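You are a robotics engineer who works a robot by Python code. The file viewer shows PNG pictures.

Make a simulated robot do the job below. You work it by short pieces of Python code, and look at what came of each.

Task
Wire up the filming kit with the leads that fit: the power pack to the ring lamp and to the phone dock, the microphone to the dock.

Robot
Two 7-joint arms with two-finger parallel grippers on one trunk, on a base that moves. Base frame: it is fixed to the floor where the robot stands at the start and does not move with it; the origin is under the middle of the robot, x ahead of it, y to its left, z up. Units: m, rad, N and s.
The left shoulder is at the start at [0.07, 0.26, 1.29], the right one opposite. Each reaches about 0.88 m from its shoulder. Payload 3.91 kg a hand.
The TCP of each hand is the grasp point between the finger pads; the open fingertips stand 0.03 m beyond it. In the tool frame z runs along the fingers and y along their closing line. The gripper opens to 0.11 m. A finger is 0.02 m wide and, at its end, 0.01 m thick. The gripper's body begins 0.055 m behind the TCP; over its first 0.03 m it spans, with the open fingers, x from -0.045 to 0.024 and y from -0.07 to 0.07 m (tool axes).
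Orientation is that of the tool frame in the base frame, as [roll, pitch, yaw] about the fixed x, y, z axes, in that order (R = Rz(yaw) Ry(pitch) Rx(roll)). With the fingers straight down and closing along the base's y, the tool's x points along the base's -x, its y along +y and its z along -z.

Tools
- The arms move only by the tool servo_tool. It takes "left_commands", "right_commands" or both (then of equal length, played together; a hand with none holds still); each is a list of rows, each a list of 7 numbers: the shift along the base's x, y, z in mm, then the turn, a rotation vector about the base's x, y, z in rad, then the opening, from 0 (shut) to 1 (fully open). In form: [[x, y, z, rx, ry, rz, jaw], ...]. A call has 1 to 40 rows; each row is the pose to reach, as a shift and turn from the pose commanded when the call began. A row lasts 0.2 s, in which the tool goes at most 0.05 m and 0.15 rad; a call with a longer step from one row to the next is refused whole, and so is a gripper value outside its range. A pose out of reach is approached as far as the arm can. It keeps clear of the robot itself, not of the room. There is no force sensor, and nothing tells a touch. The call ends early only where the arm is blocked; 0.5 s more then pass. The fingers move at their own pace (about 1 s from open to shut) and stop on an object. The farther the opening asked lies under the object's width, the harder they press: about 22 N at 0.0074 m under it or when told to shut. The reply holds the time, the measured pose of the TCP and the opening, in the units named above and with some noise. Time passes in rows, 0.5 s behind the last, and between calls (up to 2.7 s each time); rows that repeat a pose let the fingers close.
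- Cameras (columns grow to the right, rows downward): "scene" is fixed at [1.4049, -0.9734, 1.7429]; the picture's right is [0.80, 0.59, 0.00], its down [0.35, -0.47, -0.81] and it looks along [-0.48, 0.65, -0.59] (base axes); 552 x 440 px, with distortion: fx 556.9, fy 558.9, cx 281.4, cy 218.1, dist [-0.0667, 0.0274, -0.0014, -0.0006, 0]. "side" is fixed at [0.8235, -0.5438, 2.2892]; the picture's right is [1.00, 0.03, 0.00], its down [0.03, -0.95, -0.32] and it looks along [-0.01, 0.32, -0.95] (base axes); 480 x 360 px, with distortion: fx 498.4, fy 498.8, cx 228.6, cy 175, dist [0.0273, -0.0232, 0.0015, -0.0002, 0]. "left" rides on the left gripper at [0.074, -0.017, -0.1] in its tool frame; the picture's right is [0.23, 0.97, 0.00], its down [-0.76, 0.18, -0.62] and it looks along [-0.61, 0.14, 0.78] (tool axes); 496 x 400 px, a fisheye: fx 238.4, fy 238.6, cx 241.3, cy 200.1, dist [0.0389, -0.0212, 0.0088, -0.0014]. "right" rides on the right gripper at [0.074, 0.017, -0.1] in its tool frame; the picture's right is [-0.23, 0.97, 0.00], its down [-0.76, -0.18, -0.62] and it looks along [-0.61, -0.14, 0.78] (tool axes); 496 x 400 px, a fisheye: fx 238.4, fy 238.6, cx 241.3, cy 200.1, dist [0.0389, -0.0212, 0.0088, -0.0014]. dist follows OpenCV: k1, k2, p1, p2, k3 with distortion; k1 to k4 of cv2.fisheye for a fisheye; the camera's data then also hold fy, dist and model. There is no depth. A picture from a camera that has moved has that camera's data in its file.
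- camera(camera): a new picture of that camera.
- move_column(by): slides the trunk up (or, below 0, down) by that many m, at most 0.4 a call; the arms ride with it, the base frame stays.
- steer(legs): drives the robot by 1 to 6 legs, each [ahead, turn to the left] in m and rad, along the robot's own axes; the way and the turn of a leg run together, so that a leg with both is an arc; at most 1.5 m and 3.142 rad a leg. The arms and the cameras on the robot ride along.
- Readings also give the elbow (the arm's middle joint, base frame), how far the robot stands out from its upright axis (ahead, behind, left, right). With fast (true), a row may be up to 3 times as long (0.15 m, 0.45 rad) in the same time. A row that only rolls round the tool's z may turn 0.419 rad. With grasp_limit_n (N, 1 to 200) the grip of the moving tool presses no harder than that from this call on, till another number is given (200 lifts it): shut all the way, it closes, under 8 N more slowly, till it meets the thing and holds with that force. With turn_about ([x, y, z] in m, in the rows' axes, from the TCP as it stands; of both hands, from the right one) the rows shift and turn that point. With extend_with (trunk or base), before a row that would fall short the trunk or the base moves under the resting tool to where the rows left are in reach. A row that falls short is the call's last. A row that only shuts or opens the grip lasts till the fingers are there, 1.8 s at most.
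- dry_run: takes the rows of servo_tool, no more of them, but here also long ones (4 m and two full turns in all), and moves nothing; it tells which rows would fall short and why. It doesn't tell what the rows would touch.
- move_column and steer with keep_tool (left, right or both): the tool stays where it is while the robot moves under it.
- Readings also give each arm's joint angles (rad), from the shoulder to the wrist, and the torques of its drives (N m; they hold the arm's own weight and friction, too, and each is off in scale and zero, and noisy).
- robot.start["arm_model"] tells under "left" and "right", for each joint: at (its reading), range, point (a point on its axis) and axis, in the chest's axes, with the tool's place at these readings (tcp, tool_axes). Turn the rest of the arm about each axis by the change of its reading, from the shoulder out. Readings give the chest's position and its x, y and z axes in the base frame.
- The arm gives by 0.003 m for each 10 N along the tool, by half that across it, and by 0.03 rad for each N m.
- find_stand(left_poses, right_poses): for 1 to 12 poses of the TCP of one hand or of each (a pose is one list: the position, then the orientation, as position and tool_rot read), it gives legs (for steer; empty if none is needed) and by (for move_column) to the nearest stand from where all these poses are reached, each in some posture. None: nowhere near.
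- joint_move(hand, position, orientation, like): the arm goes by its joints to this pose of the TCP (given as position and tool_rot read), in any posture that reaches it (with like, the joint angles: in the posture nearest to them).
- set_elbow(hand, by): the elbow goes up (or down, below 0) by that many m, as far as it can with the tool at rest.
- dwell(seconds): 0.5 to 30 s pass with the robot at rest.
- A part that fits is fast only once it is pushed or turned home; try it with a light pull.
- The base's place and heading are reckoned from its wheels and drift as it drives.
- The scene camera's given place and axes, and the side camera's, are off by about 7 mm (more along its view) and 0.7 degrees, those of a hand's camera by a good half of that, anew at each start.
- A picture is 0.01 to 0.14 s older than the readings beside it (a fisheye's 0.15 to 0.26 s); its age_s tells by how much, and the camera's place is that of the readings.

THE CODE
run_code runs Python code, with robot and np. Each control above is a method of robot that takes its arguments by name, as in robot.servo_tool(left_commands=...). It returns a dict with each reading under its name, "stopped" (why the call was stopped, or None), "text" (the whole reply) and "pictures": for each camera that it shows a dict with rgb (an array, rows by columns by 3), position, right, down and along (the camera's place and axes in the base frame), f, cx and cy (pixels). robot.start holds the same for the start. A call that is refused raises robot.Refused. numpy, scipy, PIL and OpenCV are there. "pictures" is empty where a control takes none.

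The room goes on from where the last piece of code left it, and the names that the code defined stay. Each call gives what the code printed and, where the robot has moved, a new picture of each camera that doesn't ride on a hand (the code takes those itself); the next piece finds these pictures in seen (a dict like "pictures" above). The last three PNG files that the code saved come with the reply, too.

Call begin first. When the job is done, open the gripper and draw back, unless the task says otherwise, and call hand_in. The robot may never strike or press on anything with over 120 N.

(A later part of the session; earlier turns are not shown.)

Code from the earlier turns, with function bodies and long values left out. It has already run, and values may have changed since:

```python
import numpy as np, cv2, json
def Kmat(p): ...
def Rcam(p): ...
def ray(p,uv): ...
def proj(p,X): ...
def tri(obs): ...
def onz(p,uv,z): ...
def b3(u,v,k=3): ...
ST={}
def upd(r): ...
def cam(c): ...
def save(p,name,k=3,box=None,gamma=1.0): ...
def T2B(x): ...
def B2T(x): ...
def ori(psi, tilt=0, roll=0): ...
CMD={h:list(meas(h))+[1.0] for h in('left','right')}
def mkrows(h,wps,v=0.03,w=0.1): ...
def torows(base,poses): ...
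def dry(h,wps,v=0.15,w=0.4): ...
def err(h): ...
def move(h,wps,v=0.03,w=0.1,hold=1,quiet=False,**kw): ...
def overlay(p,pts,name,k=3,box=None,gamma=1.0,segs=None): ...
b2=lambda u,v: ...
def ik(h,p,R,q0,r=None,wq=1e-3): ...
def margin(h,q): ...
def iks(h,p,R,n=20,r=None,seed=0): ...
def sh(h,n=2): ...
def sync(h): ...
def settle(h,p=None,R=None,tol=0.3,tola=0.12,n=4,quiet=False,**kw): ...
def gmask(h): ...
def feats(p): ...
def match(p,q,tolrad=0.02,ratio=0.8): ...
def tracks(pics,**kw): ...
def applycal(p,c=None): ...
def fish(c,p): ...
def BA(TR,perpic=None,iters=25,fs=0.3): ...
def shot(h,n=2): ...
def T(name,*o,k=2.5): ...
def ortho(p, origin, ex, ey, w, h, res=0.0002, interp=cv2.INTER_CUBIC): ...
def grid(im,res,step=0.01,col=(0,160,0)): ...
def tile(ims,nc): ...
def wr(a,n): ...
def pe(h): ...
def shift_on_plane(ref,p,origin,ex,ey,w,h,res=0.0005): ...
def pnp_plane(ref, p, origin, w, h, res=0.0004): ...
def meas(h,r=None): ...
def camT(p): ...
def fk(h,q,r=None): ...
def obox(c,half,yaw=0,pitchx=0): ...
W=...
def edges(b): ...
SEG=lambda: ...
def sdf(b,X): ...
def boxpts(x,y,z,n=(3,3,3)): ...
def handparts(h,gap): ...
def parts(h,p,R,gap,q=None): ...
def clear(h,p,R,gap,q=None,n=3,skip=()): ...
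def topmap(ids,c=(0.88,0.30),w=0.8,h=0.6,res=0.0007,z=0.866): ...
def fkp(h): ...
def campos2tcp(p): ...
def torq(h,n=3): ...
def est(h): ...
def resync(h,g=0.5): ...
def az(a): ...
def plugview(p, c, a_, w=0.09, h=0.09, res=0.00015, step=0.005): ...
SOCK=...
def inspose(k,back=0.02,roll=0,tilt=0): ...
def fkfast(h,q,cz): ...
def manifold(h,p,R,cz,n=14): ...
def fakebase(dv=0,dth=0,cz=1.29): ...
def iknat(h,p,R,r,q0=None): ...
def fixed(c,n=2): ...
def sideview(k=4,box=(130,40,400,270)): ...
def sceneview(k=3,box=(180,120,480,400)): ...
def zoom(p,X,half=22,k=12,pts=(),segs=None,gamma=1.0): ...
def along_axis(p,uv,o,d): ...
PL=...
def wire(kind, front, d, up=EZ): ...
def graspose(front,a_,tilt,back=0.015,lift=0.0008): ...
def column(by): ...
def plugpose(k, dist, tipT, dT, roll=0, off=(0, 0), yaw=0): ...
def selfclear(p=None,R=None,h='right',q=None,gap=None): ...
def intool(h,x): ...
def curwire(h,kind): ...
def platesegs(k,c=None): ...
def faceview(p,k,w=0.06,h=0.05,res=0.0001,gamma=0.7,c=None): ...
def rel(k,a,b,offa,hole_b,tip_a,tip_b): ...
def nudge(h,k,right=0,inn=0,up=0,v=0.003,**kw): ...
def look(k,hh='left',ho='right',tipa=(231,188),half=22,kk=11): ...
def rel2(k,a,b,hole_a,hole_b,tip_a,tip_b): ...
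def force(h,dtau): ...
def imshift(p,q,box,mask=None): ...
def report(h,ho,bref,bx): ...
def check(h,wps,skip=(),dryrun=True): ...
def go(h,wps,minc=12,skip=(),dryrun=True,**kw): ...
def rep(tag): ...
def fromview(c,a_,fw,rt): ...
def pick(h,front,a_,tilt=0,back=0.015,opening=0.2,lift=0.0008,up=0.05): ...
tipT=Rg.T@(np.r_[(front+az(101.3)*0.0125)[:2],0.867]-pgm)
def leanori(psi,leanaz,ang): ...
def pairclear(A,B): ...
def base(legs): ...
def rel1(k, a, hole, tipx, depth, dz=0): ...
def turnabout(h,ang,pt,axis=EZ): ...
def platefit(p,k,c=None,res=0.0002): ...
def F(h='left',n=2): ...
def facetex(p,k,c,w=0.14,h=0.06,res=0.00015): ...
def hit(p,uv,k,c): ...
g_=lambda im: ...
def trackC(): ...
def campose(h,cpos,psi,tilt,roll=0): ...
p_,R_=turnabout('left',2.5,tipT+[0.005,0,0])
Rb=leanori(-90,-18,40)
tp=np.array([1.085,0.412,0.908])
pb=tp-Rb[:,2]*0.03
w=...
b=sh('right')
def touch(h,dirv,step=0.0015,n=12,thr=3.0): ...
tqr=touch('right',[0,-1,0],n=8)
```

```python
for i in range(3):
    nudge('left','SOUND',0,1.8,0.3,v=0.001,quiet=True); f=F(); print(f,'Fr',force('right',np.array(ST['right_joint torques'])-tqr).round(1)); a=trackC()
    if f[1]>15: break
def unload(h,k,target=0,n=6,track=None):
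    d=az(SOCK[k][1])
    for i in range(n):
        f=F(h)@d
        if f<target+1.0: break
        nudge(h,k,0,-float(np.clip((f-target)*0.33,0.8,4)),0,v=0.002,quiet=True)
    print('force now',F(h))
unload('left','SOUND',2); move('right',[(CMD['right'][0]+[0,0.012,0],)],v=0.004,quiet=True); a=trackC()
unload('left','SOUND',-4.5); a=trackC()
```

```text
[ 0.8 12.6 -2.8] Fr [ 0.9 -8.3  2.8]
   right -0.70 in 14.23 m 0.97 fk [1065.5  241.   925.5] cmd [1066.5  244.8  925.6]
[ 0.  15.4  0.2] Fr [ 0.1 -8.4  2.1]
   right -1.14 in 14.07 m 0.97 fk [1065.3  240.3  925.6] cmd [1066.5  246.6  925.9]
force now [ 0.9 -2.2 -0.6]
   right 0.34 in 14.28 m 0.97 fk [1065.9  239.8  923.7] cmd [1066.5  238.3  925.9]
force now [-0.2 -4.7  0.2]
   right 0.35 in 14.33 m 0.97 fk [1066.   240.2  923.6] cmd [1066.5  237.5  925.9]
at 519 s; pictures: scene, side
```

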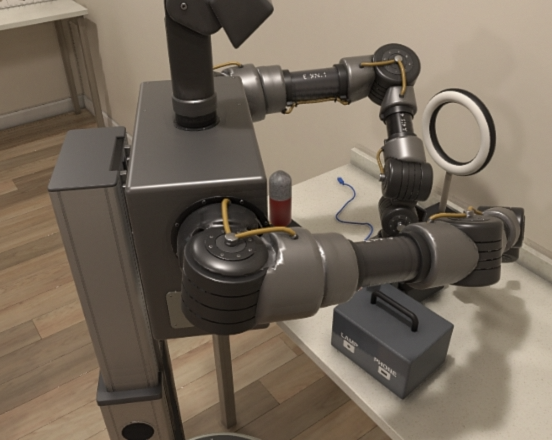

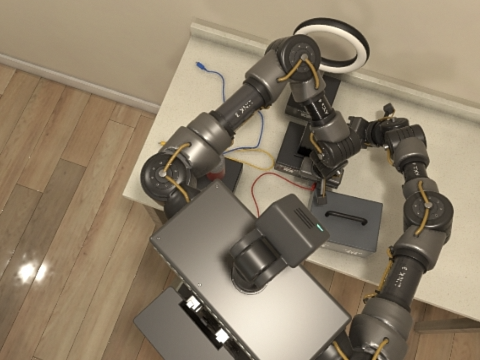

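```python
nudge('left','SOUND',0,1.8,-0.8,v=0.002,quiet=True)
move('left',[(None,None,0.2)],hold=3,quiet=True); p_=CMD['left'][0].copy()
go('left',[(p_+[0,-0.004,0.03],),(p_+[-0.01,-0.006,0.05],),(p_+[-0.06,-0.02,0.055],ori(85,0),0.6)],minc=2,v=0.012); a=sh('left')
go('right',[(pb+[0.03,0.015,0.035],Rb),([1.22,0.34,1.03],leanori(-95,-18,30))],minc=6,v=0.025)
wr(overlay(a,[],None,4,(110,50,350,240),0.7)[::-1,::-1],'a.png')
```

```text
check [(4, 'finger', 'pack'), (9, 'finger', 'dock'), (24, 'body', 'phone'), (26, 'body', 'pack')] ikerr 0.0000 q_end [ 1.81  0.23 -2.13  2.25 -1.03 -0.12 -2.39]
   dry: every row is in reach
left at [1.0056 0.2218 0.9791] err mm [-0.8  2.5 -1. ] deg [-0.17 -0.02  0.1 ] gap 0.0663 q [1.808, 0.236, -2.138, 2.248, -1.025, -0.119, -2.396] t 522.6
check [(18, 'finger', 'dock'), (32, 'body', 'phone'), (44, 'finger', 'lamp'), (51, 'finger', 'table')] ikerr 0.0000 q_end [ 1.7   0.19 -1.98  1.35 -0.73  0.46 -0.64]
   dry: every row is in reach
right at [1.2171 0.3423 1.03  ] err mm [-2.9  2.3 -0. ] deg [ 0.12 -0.12  0.09] gap 0.0 q [1.686, 0.183, -1.979, 1.34, -0.733, 0.45, -0.646] t 525.6
at 526 s; pictures: scene, side, a.png
```

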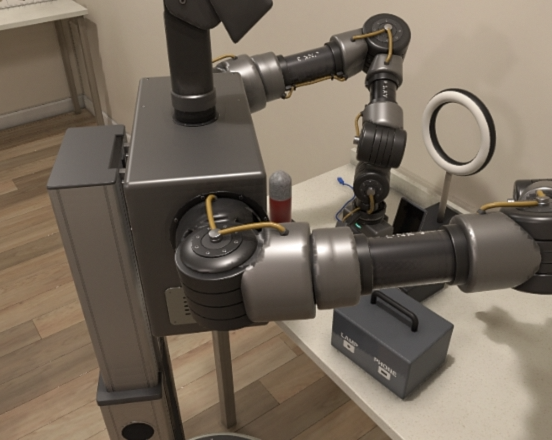

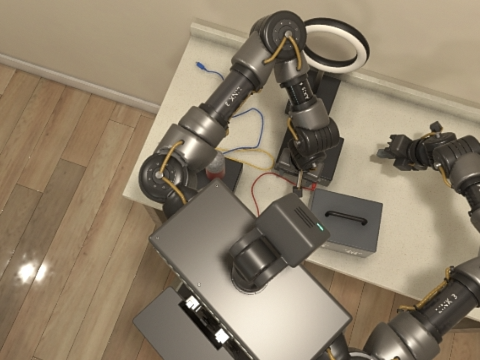

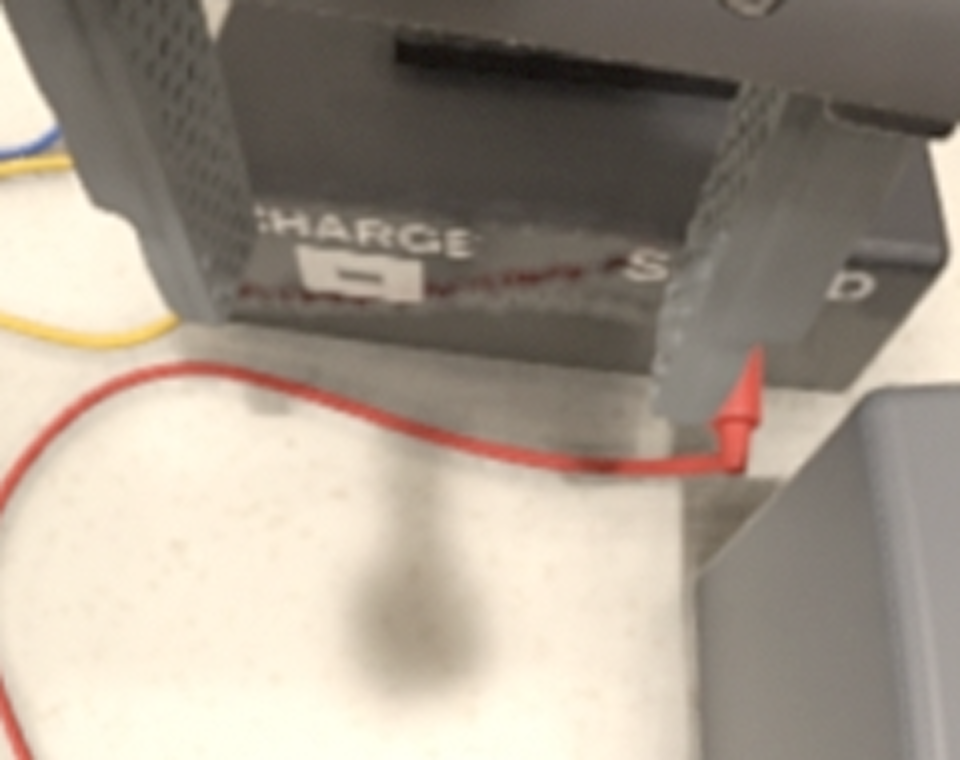

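```python
go('right',[([1.32,0.22,1.06],ori(-130,0),0.0)])
go('left',[([0.95,0.22,1.0],ori(110,0),0.4)]); column(0.10)
go('left',[([0.88,0.32,1.08],ori(140,0)),([0.72,0.35,1.06],ori(185,0)),([0.64,0.27,1.0],ori(195,5))]); a=sh('left')
go('left',[([0.60,0.228,0.945],ori(195,10))]); resync('left'); b=sh('left')
cY=np.array([0.593,0.222,0]); wr(tile([topmap([a],(0.66,0.24),0.2,0.2,0.0003)[0],plugview(b,cY+[0,0,0.8675],195,0.08,0.08,0.00012)],2),'a.png')
```

```text
check [(64, 'finger', 'pack'), (105, 'body', 'pack'), (105, 'finger', 'handle'), (109, 'left body', 'right body')] ikerr 0.0000 q_end [ 1.89  0.3  -2.03  1.75 -1.16  0.24  0.07]
   dry: every row is in reach
right at [1.3225 0.218  1.0596] err mm [ 2.5 -2.  -0.4] deg [ 0.06  0.07 -0.17] gap 0.0 q [1.885, 0.307, -2.018, 1.756, -1.175, 0.23, 0.068] t 527.8
check [(36, 'finger', 'dock'), (39, 'body', 'phone'), (41, 'finger', 'pack'), (58, 'finger', 'phone')] ikerr 0.0000 q_end [ 1.86  0.35 -2.18  2.42 -1.03 -0.18 -1.94]
   dry: every row is in reach
left at [0.9496 0.2207 0.9991] err mm [-0.4  0.7 -0.9] deg [-0.18 -0.16 -0.03] gap 0.0447 q [1.845, 0.37, -2.161, 2.412, -1.045, -0.173, -1.955] t 529.4
chest z 1.4033 [-0.914, 0.026]
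check [(58, 'finger', 'phone'), (68, 'body', 'micbody'), (70, 'body', 'phone'), (88, 'finger', 'mic')] ikerr 0.0000 q_end [ 1.81  1.37 -2.55  2.26 -1.02 -0.41 -1.62]
   dry: every row is in reach
left at [0.6416 0.2719 1.0011] err mm [1.6 1.9 1.1] deg [-0.13  0.36 -0.  ] gap 0.0447 q [1.496, 1.415, -2.164, 2.25, -1.127, -0.417, -1.628] t 536.6
check [(53, 'finger', 'table'), (78, 'j6', 'micbody'), (85, 'body', 'micbody'), (93, 'cam', 'micbody')] ikerr 0.0000 q_end [ 1.3   1.39 -2.27  2.17 -0.91 -0.57 -1.73]
   dry: every row is in reach
left at [0.5997 0.2277 0.9467] err mm [-0.3 -0.3  1.7] deg [-0.17  0.28  0.01] gap 0.0447 q [1.344, 1.401, -2.285, 2.199, -0.962, -0.562, -1.703] t 538.2
at 539 s; pictures: scene, side, a.png
```

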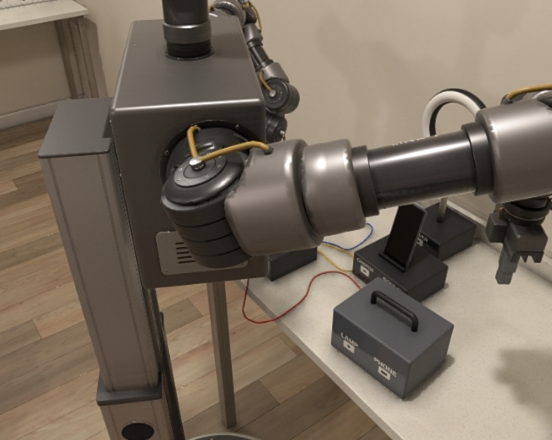

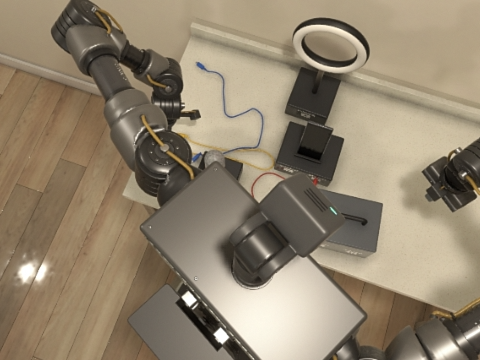

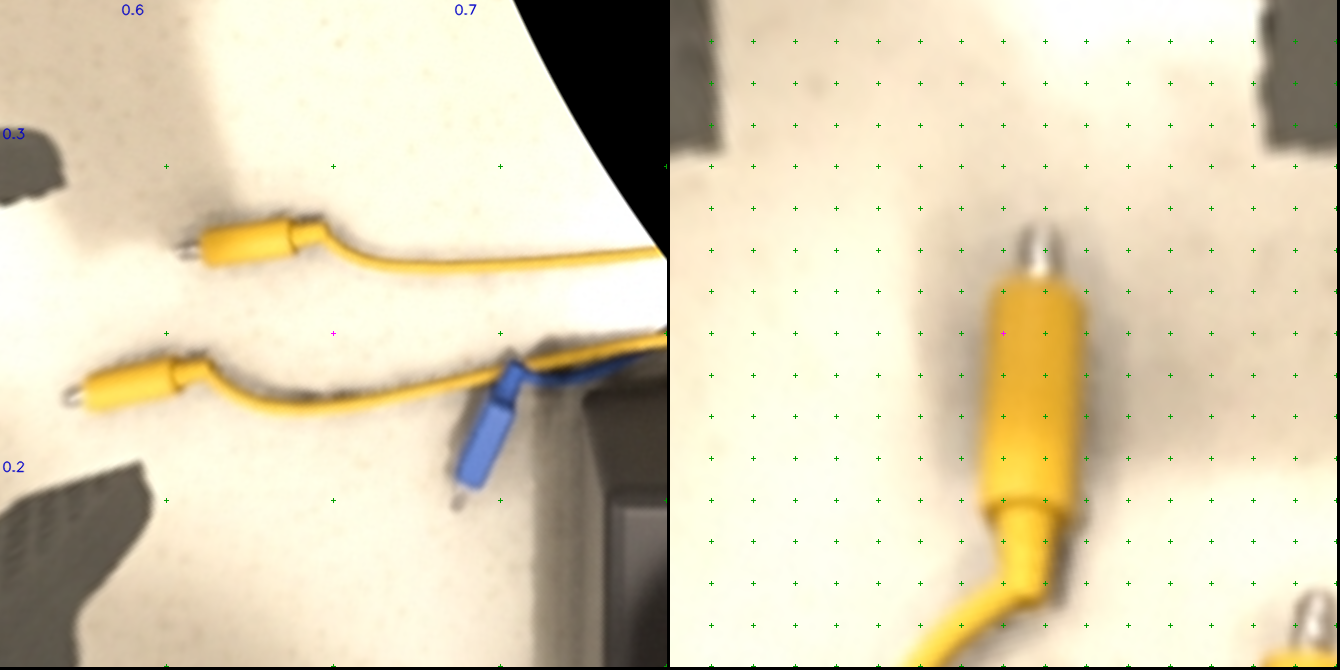

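```python
PL['yellow'].update(Lp=.0088,Lr=.010)
front=fromview(cY,195,4.3,4.2+1.8)
pgm,Rg,c=pick('left',front,192.3,tilt=10,up=0.015)
tipT=Rg.T@(np.r_[(front+az(192.3)*0.0088)[:2],0.8675]-pgm); print(tipT); tipT[1]=0; dT=Rg.T@az(192.3)
go('left',[([0.63,0.275,0.95],ori(190,10)),([0.68,0.31,1.03],ori(180,10))],v=0.015); a=sh('left')
wr(tile([overlay(a,[],None,2.5,(100,0,420,260))],2),'b.png')
```

```text
at [0.6072 0.2313 0.8923] aim [0.6064 0.2309 0.8926]
left at [0.6078 0.2312 0.8929] err mm [1.4 0.3 0.3] deg [-0.09  0.24 -0.05] gap 0.011 q [1.087, 1.286, -2.176, 2.046, -0.787, -0.593, -1.819] t 543.5
left at [0.6071 0.2301 0.9077] err mm [ 0.7 -0.7  0.1] deg [-0.09  0.24 -0.05] gap 0.011 q [1.117, 1.318, -2.164, 2.089, -0.841, -0.595, -1.799] t 544.8
[-0.0248  0.0002  0.0294]
check [(26, 'finger', 'table'), (71, 'j6', 'micbody'), (74, 'body', 'micbody'), (79, 'cam', 'mic')] ikerr 0.0000 q_end [ 1.52  1.24 -2.01  2.25 -1.37 -0.33 -1.64]
   dry: every row is in reach
left at [0.6824 0.3086 1.0316] err mm [ 2.4 -1.4  1.6] deg [0.03 0.2  0.26] gap 0.011 q [1.517, 1.236, -2.007, 2.25, -1.377, -0.328, -1.632] t 548.1
at 549 s; pictures: scene, side, a.png, b.png
```

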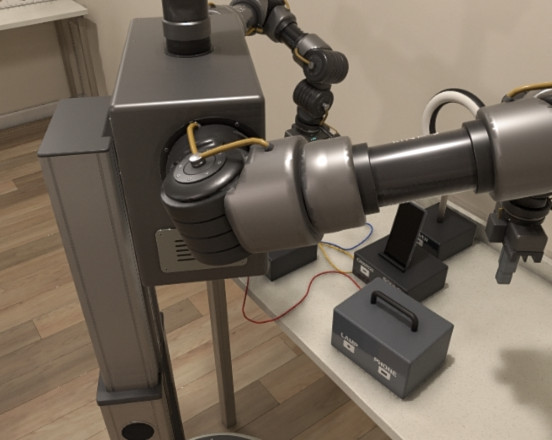

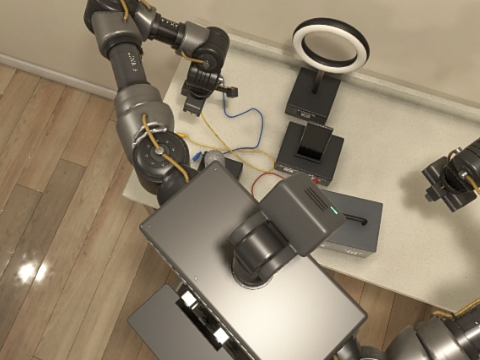

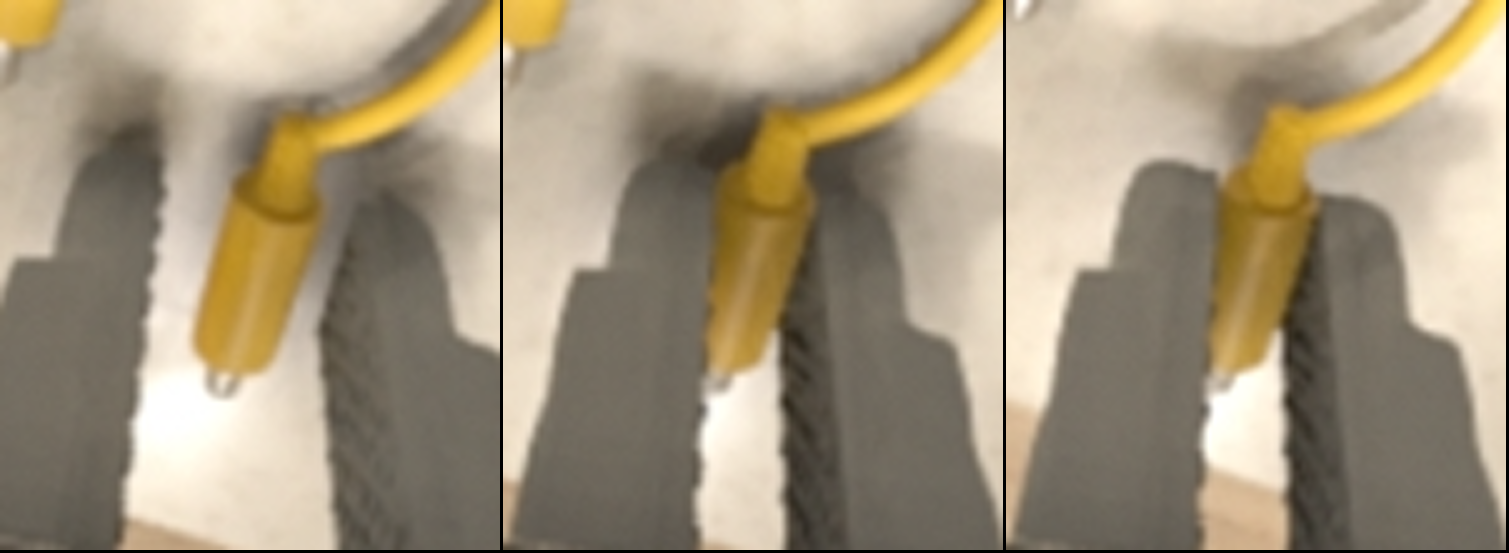

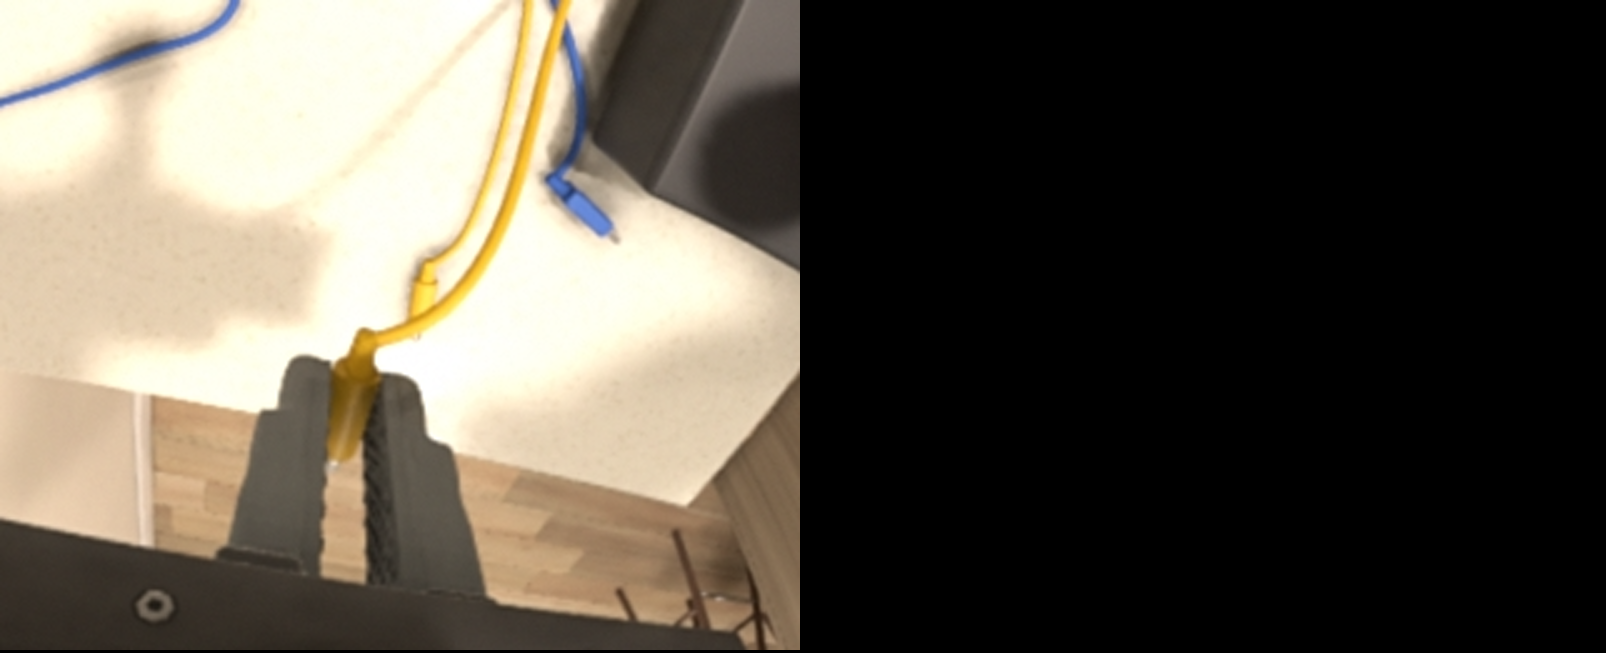

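```python
go('left',[([0.82,0.32,1.08],ori(160,10)),([0.93,0.26,1.08],ori(130,10)),([1.0,0.21,1.05],ori(115,10))],v=0.025)
for dv in (-0.12,-0.18):
    r_=fakebase(dv,0,1.33)
    for k,roll,tl in (('LAMP',0,10),('LAMP',-15,10),('PHONE',0,0),('PHONE',0,10),('CHARGE',0,0),('CHARGE',0,10)):
        p,R=inspose(k,0.02,roll,tl); q,e=iknat('left',p,R,r_); print(dv,k,roll,tl,q.round(2),round(e,3),'m',margin('left',q).min().round(2))
    for k,roll,tl in (('PHONE',0,0),('CHARGE',0,0)):
        p,R=inspose(k,0.02,roll,tl); q,e=iknat('right',p,R,r_); print('  right',dv,k,roll,tl,q.round(2),round(e,3))
r_=fakebase(0,0,1.33)
for k,roll,tl in (('PHONE',0,0),('CHARGE',0,0)):
    p,R=inspose(k,0.02,roll,tl); q,e=iknat('right',p,R,r_); print('  right here',k,roll,tl,q.round(2),round(e,3))
```

```text
check [(55, 'body', 'micbody'), (61, 'body', 'phone'), (69, 'finger', 'phone'), (74, 'finger', 'pack')] ikerr 0.0000 q_end [ 1.54  0.15 -1.94  2.24 -1.47 -0.28 -1.68]
   dry: every row is in reach
left at [1.0025 0.209  1.0498] err mm [ 2.5 -1.  -0.2] deg [ 0.2   0.32 -0.01] gap 0.011 q [1.695, 0.068, -2.155, 2.238, -1.211, -0.258, -1.676] t 552.7
-0.12 LAMP 0 10 [ 1.56 -0.34 -2.12  1.6  -1.17 -0.12 -2.19] 0.0 m 0.06
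-0.12 LAMP -15 10 [ 1.5  -0.2  -2.07  1.82 -1.12 -0.5  -2.11] 0.0 m 0.2
-0.12 PHONE 0 0 [ 1.49 -0.42 -2.07  1.11 -1.12  0.14 -2.56] 0.0 m -0.02
-0.12 PHONE 0 10 [ 1.51 -0.51 -2.13  1.12 -1.18  0.04 -2.46] 0.0 m -0.11
-0.12 CHARGE 0 0 [ 1.54  0.34 -2.05  1.69 -1.09 -0.08 -2.89] 0.0 m 0.11
-0.12 CHARGE 0 10 [ 1.55  0.29 -2.09  1.79 -1.13 -0.29 -2.74] 0.0 m 0.27
  right -0.12 PHONE 0 0 [ 1.54  0.27 -2.05  1.82 -1.1  -0.15 -3.77] 0.0
  right -0.12 CHARGE 0 0 [ 1.38 -0.64 -2.15  0.47 -1.21  0.33 -3.98] 0.0
-0.18 LAMP 0 10 [ 1.55 -0.31 -2.11  1.4  -1.16 -0.07 -2.41] 0.0 m 0.1
-0.18 LAMP -15 10 [ 1.48 -0.13 -2.02  1.65 -1.07 -0.43 -2.36] 0.0 m 0.27
-0.18 PHONE 0 0 [ 1.44 -0.5  -2.11  0.7  -1.16  0.28 -2.84] 0.0 m -0.1
-0.18 PHONE 0 10 [ 1.44 -0.55 -2.14  0.76 -1.21  0.11 -2.75] 0.0 m -0.15
-0.18 CHARGE 0 0 [ 1.53  0.28 -2.05  1.41 -1.08  0.04 -3.07] 0.0 m -0.07
-0.18 CHARGE 0 10 [ 1.54  0.26 -2.06  1.54 -1.1  -0.19 -2.93] 0.0 m 0.07
  right -0.18 PHONE 0 0 [ 1.54  0.24 -2.05  1.57 -1.09 -0.03 -3.96] 0.0
  right -0.18 CHARGE 0 0 [ 1.33 -0.72 -3.05  0.29 -0.51  1.04 -3.39] 0.0
  right here PHONE 0 0 [ 1.5   0.22 -2.11  2.21 -1.15 -0.38 -3.35] 0.0
  right here CHARGE 0 0 [ 1.5  -0.52 -2.06  1.26 -1.12  0.08 -3.4 ] 0.0
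at 553 s; pictures: scene, side
```

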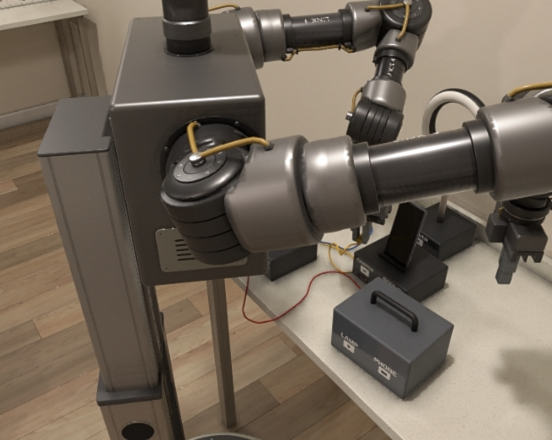

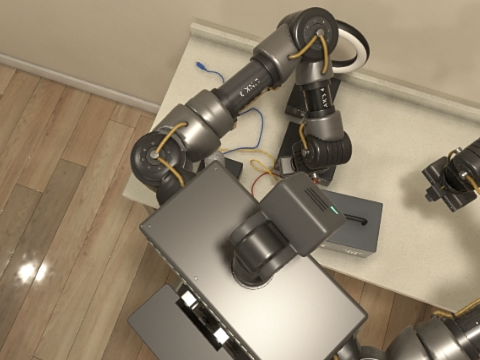

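```python
base([[-0.12,0]]); column(-0.06)
a=shot('left'); wr(overlay(a,[SOCK['LAMP'][0],SOCK['CHARGE'][0],SOCK['OUT'][0]],None,2,(0,0,496,260),segs=SEG()),'b.png')
p1,R1=plugpose('LAMP',0.022,tipT,dT,roll=-12); print(p1)
w=[([0.97,0.04,0.96],ori(105,10)),([1.04,-0.005,0.94],ori(98,10,-8)),(p1+[-0.02,-0.01,0.003],R1),(p1,R1)]
check('left',w+[plugpose('LAMP',-0.009,tipT,dT,roll=-12)])
```

```text
[0.7615, -0.5372, 0.772] [0.7624, -0.5388, 1.4052]
left [0.9449 0.1044 1.0493] 115.1
right [1.2652 0.1145 1.1586] -129.9
chest z 1.3428 [-0.855, 0.085]
[1.1276 0.0196 0.9261]
check [(11, 'body', 'pack'), (11, 'finger', 'pack'), (32, 'finger', 'table'), (50, 'flange', 'pack')] ikerr 0.0000 q_end [ 1.53 -0.25 -2.15  1.76 -1.05 -0.41 -2.13]
   dry: every row is in reach
at 559 s; pictures: scene, side, b.png
```

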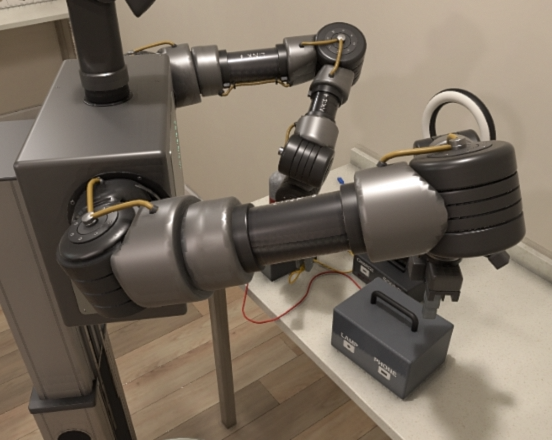

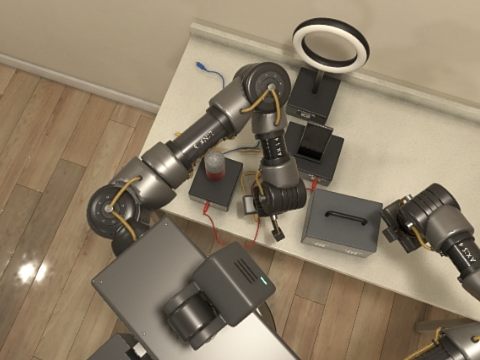

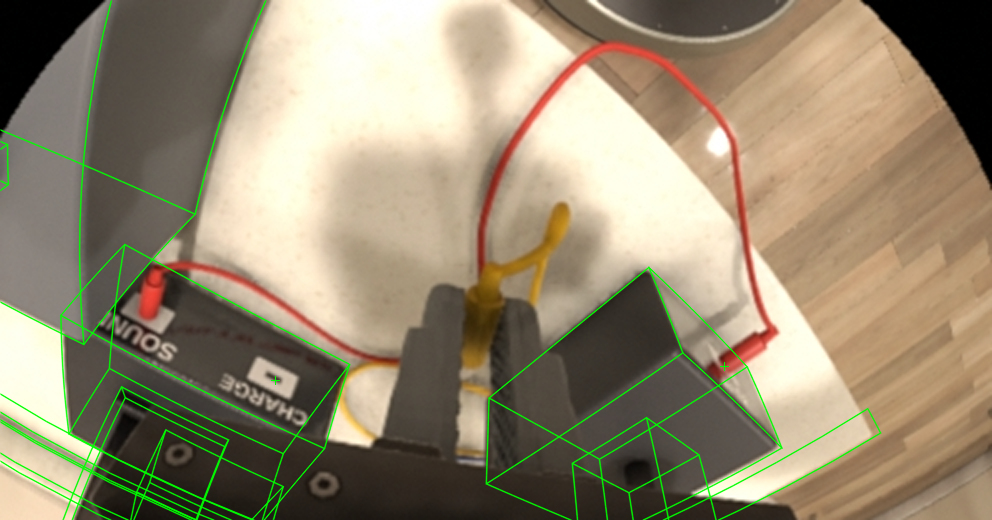

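```python
move('left',w,v=0.02); resync('left')
po,Ro=campose('right',[1.365,0.0,0.975],-195,32); print(po)
go('right',[([1.36,0.04,1.08],ori(-180,10),1.0),(po+[0.03,-0.03,0.04],Ro),(po,Ro)],minc=8)
a=sh('left'); b=shot('right')
wr(tile([overlay(a,[SOCK['LAMP'][0]],None,3,(130,80,360,250),0.7),zoom(b,SOCK['LAMP'][0]-az(95)*0.03,42,6,gamma=.7,pts=[SOCK['LAMP'][0]],segs=curwire('left','yellow'))],2),'a.png')
```

```text
left at [1.1279 0.0209 0.9272] err mm [0.3 1.3 1.1] deg [-0.03 -0.06 -0.09] gap 0.011 q [1.473, -0.284, -2.087, 1.77, -1.155, -0.456, -2.07] t 562.5
[1.2576 0.0464 0.9294]
check [(-15, 'finger', 'pack'), (25, 'body', 'pack'), (38, 'finger', 'table'), (45, 'left body', 'right body')] ikerr 0.0000 q_end [ 1.36  0.69 -1.93  1.74 -0.71  0.16  0.78]
   dry: every row is in reach
Traceback (most recent call last):
  File "code108", line 4, in <module>
    go('right',[([1.36,0.04,1.08],ori(-180,10),1.0),(po+[0.03,-0.03,0.04],Ro),(po,Ro)],minc=8)
    ~~^^^^^^^^^^^^^^^^^^^^^^^^^^^^^^^^^^^^^^^^^^^^^^^^^^^^^^^^^^^^^^^^^^^^^^^^^^^^^^^^^^^^^^^^
  File "code75", line 15, in go
    if c_<minc: raise RuntimeError('not moved: clearance %s'%c_)
                ^^^^^^^^^^^^^^^^^^^^^^^^^^^^^^^^^^^^^^^^^^^^^^^^
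RuntimeError: not moved: clearance -15
at 564 s; pictures: scene, side
```

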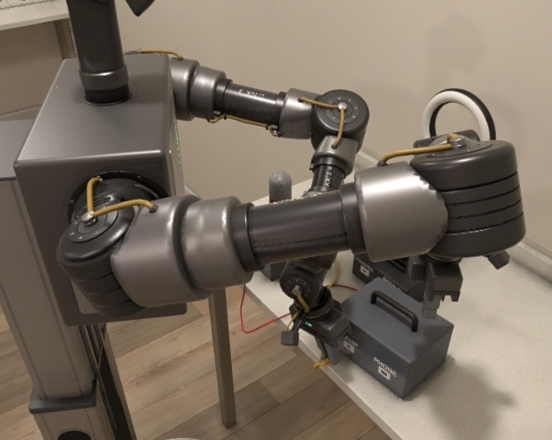

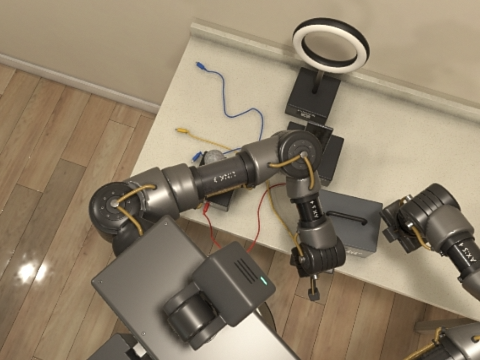

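```python
po,Ro=campose('right',[1.35,-0.045,0.975],-192,32); print(po)
go('right',[([1.36,0.02,1.08],ori(-180,10),0.9),(po+[0.04,-0.02,0.05],Ro),(po,Ro)],minc=8)
a=sh('left'); b=shot('right')
wr(tile([overlay(a,[SOCK['LAMP'][0]],None,3,(130,80,360,250),0.7),zoom(b,SOCK['LAMP'][0]-az(95)*0.03,42,6,gamma=.7,pts=[SOCK['LAMP'][0]],segs=curwire('left','yellow'))],2),'a.png')
```

```text
[ 1.2403 -0.0043  0.9294]
check [(23, 'finger', 'pack'), (33, 'body', 'pack'), (38, 'finger', 'table'), (42, 'left body', 'right body')] ikerr 0.0000 q_end [ 1.36  0.76 -1.97  1.91 -0.69  0.07  0.77]
   dry: every row is in reach
right at [ 1.2402 -0.0034  0.9287] err mm [-0.1  0.9 -0.7] deg [ 0.01 -0.09  0.05] gap 0.0993 q [1.323, 0.757, -1.936, 1.895, -0.712, 0.061, 0.757] t 567.9
zoom pic 154 x0,y0,k 192 167 6
at 568 s; pictures: scene, side, a.png
```

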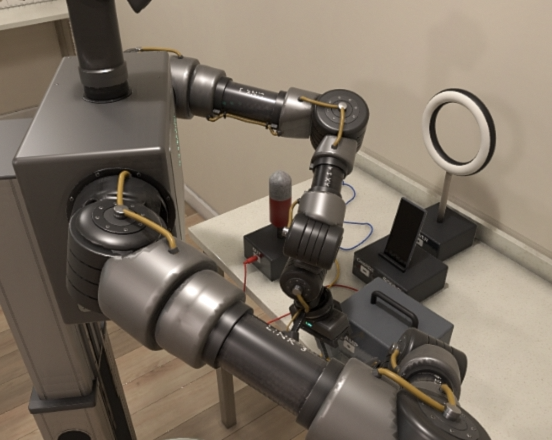

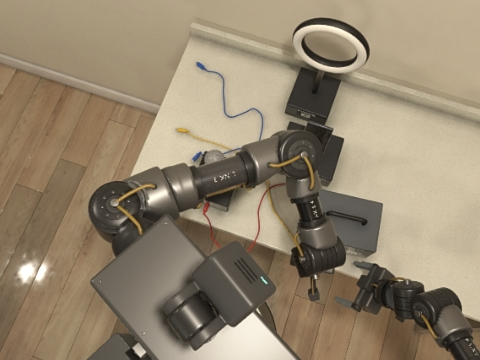

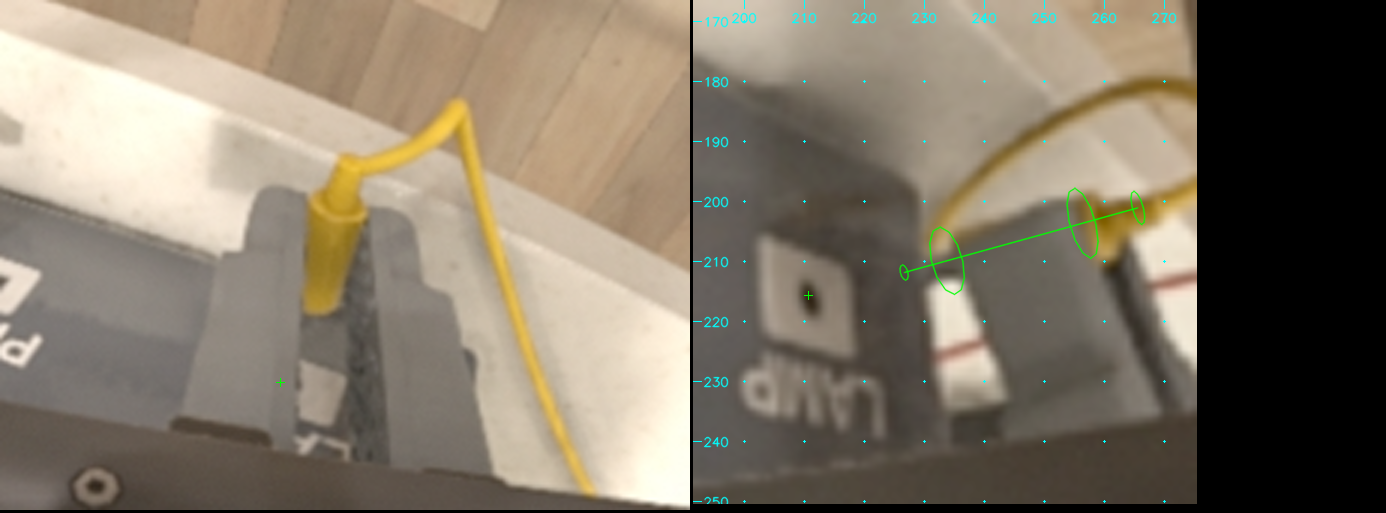

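```python
import inspect
print(meas('left'),meas('right'))
```

```text
(array([1.1282, 0.0211, 0.927 ]), array([[ 0.1204, -0.9743,  0.1902],
       [-0.9782, -0.0838,  0.19  ],
       [-0.1692, -0.2089, -0.9632]])) (array([ 1.2398, -0.0039,  0.9284]), array([[ 0.8305, -0.2065, -0.5173],
       [-0.1756, -0.9784,  0.1088],
       [-0.5286,  0.0005, -0.8488]]))
at 568 s; pictures: none, as the robot has not moved
```

```python
tq0=torq('left',2)
p,R=plugpose('LAMP',0.008,tipT,dT,roll=-12)
print(check('left',[(p,R,0)]))
move('left',[(p,R,0)],v=0.005)
print(F())
a,b=look('LAMP',tipa=(232,186))
print(platefit(a,'LAMP'),platefit(b,'LAMP'))
wr(tile([a['rgb'],b['rgb']],2),'b.png')
```

```text
check [(13, 'body', 'pack'), (28, 'finger', 'pack'), (32, 'finger', 'table'), (45, 'right body', 'left body')] ikerr 0.0000 q_end [ 1.47 -0.26 -2.1   1.75 -1.13 -0.45 -2.11]
   dry: every row is in reach
13
left at [1.1259 0.0336 0.9257] err mm [-0.4  0.  -0.4] deg [-0.03 -0.06 -0.09] gap 0.011 q [1.468, -0.258, -2.1, 1.758, -1.129, -0.459, -2.114] t 571.0
[0.  0.1 0.3]
zoom pic 155 x0,y0,k 210 164 11
zoom pic 156 x0,y0,k 195 192 11
(array([226.7205, 197.6484]), (np.float64(-1.8), np.float64(-0.0)), 0.5) (array([210.3615, 216.3078]), (np.float64(0.8), np.float64(0.8)), 0.85)
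at 573 s; pictures: scene, side, a.png, b.png
```

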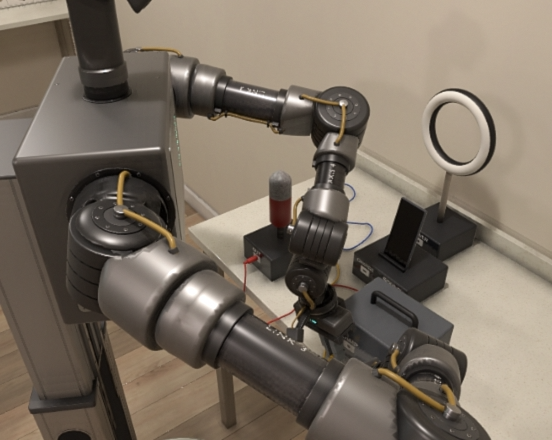

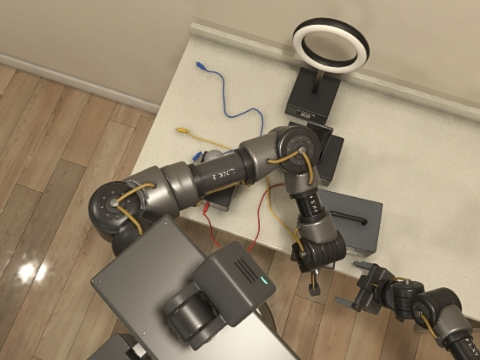

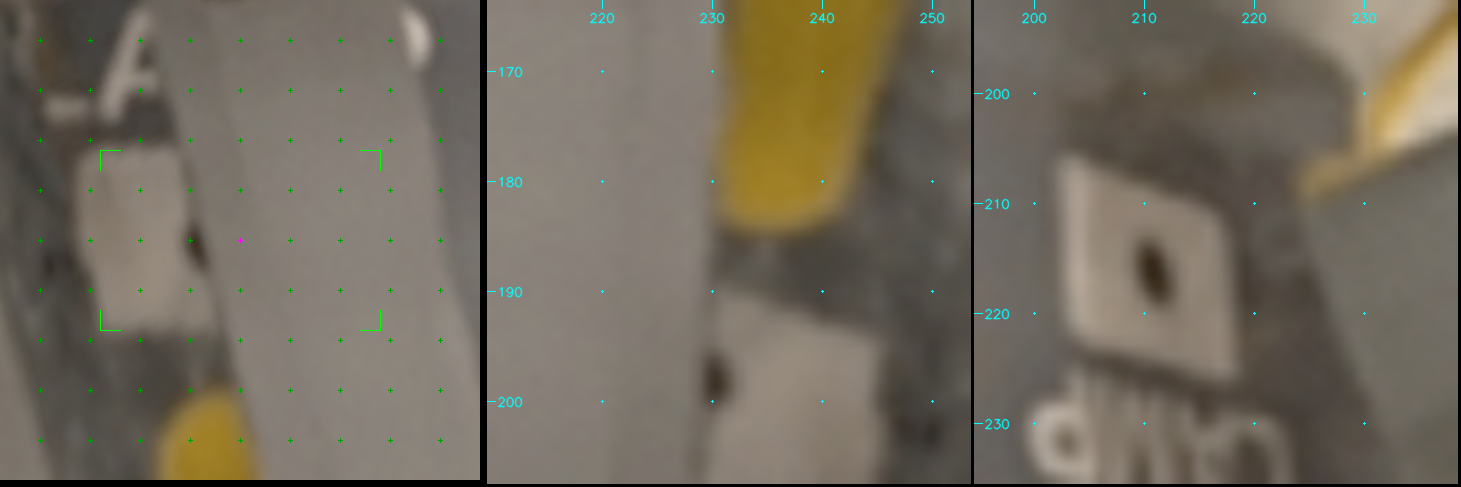

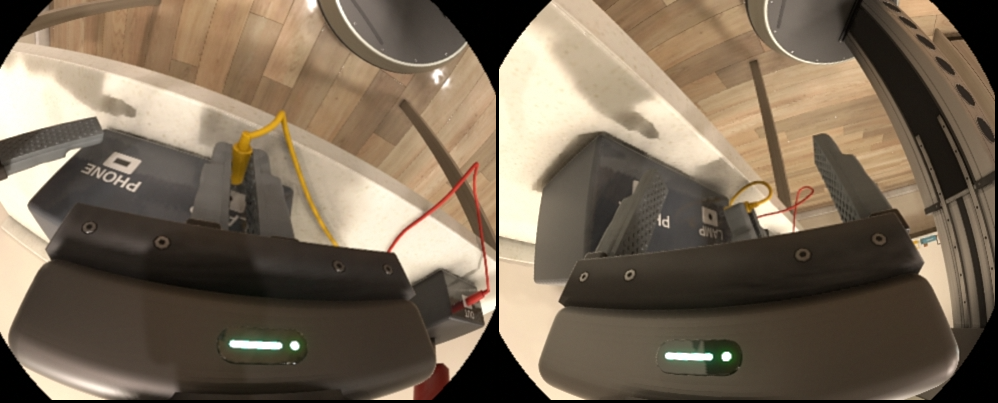

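```python
pm,Rm=meas('left'); tipw=est('left')+Rm@tipT; dw=Rm@dT
print(tipw,dw,tipT,dT)
pts=[tipw,tipw-dw*0.0088,SOCK['LAMP'][0]]
wr(tile([zoom(a,(236,176),36,10,pts,gamma=.7),zoom(b,(228,208),36,10,pts,gamma=.7)],2),'a.png')
print([proj(a,x) for x in pts],[proj(b,x) for x in pts])
```

```text
[1.1281 0.0629 0.9014] [-0.0855  0.9963 -0.0006] [-0.0248  0.      0.0294] [-0.9848  0.      0.1736]
zoom pic 155 x0,y0,k 200 140 10
zoom pic 156 x0,y0,k 192 172 10
[array([227.828 , 188.7873]), array([230.2571, 179.9725]), array([224.3812, 196.8385])] [array([217.4533, 213.6203]), array([224.308 , 211.7256]), array([210.7229, 215.7561])]
at 573 s; pictures: a.png
```

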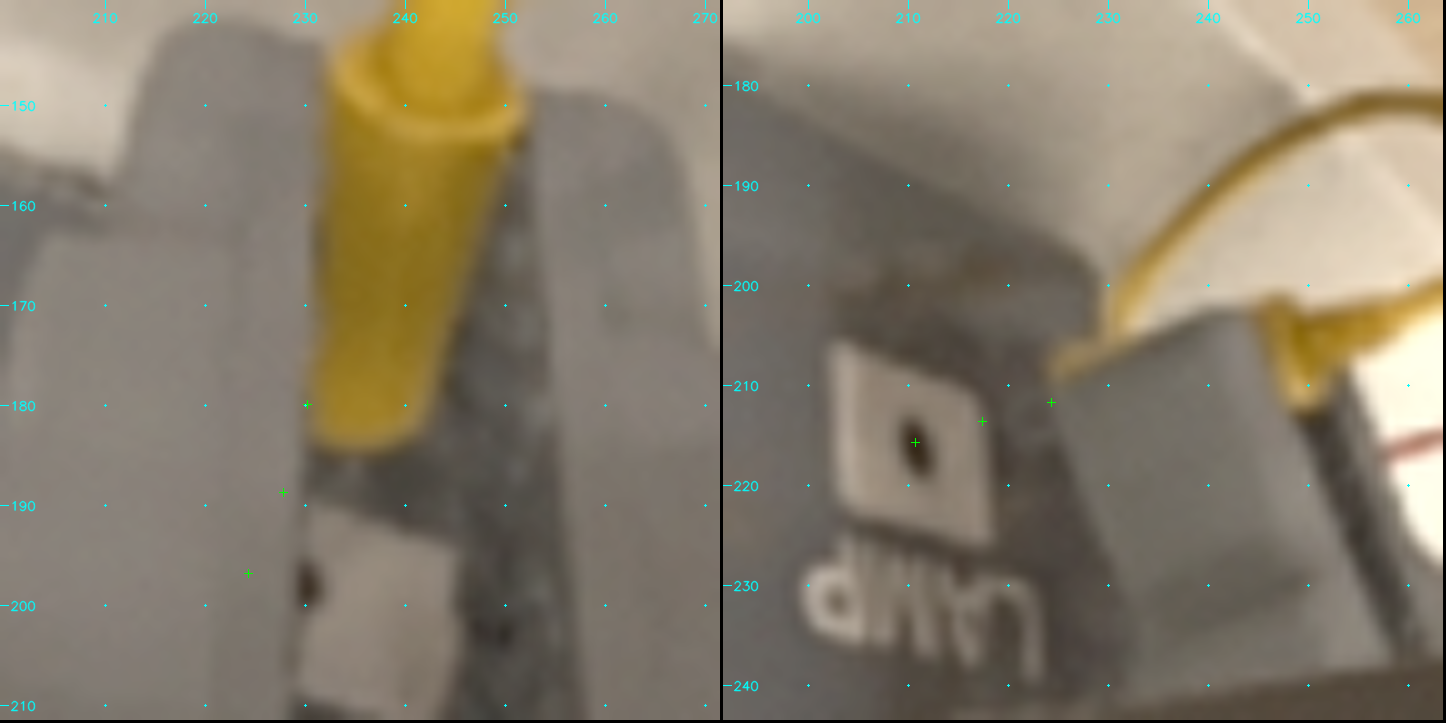

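```python
def avgshot(h,n=6):
    L=[shot(h,1) for i in range(n)]; p=dict(L[-1]); p['rgb']=np.mean([x['rgb'].astype(np.float32) for x in L],0); p['rgbf']=p['rgb']; p['rgb']=p['rgb'].round().astype(np.uint8); return p
def stretch(p,c,half,lo=None,hi=None):
    q=dict(p); im=p.get('rgbf',p['rgb']).astype(np.float32); x,y=int(c[0]),int(c[1]); s=im[y-half:y+half,x-half:x+half]
    lo=np.percentile(s,1) if lo is None else lo; hi=np.percentile(s,90) if hi is None else hi
    q['rgb']=np.clip((im-lo)/(hi-lo)*255,0,255).astype(np.uint8); return q
a=avgshot('left'); b=avgshot('right')
wr(tile([zoom(stretch(a,(234,190),12),(234,190),18,18),zoom(stretch(b,(218,214),10),(218,214),18,18)],2),'a.png')
print(ST['time_s'])
```

```text
zoom pic 162 x0,y0,k 216 172 18
zoom pic 168 x0,y0,k 200 196 18
572.5
at 573 s; pictures: a.png
```

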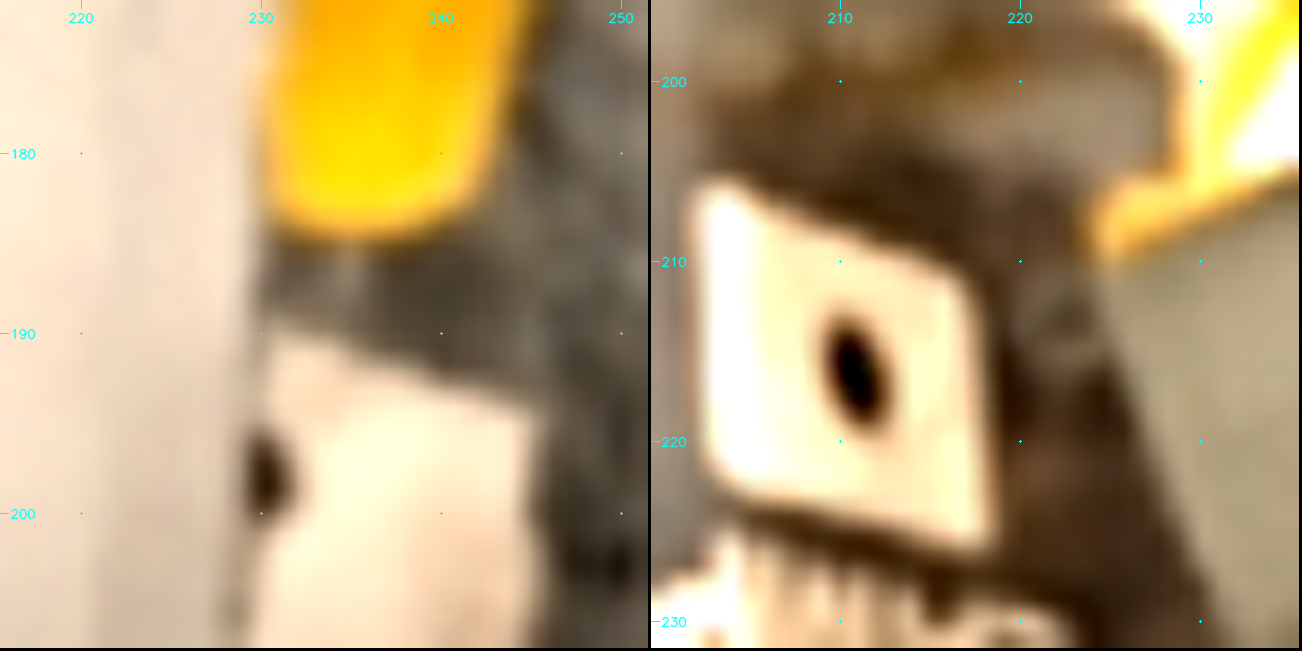

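```python
H,Tp=rel2('LAMP',a,b,(227.2,197.3),(210.9,216.2),(232.8,186.5),(219.6,213.8))
```

```text
hole [1.1262 0.0719 0.9015] [0.66, 0.45] tip [1.1256 0.0609 0.9007] [1.28, 0.83] 
 tip-hole: right -1.58, in -10.93, up -0.82
at 573 s; pictures: none, as the robot has not moved
```

```python
nudge('left','LAMP',1.4,7.5,0.6,v=0.003)
print(F())
a=avgshot('left',3); b=avgshot('right',3)
wr(tile([zoom(stretch(a,(234,190),12),(234,188),18,18),zoom(stretch(b,(218,214),10),(216,214),18,18)],2),'a.png')
```

```text
left at [1.1261 0.0399 0.9261] err mm [-1.  -1.3 -0.6] deg [-0.03 -0.06 -0.09] gap 0.011 q [1.473, -0.246, -2.098, 1.749, -1.119, -0.452, -2.136] t 573.4
[ 0.1  0.5 -0.1]
zoom pic 171 x0,y0,k 216 170 18
zoom pic 174 x0,y0,k 198 196 18
at 574 s; pictures: scene, side, a.png
```

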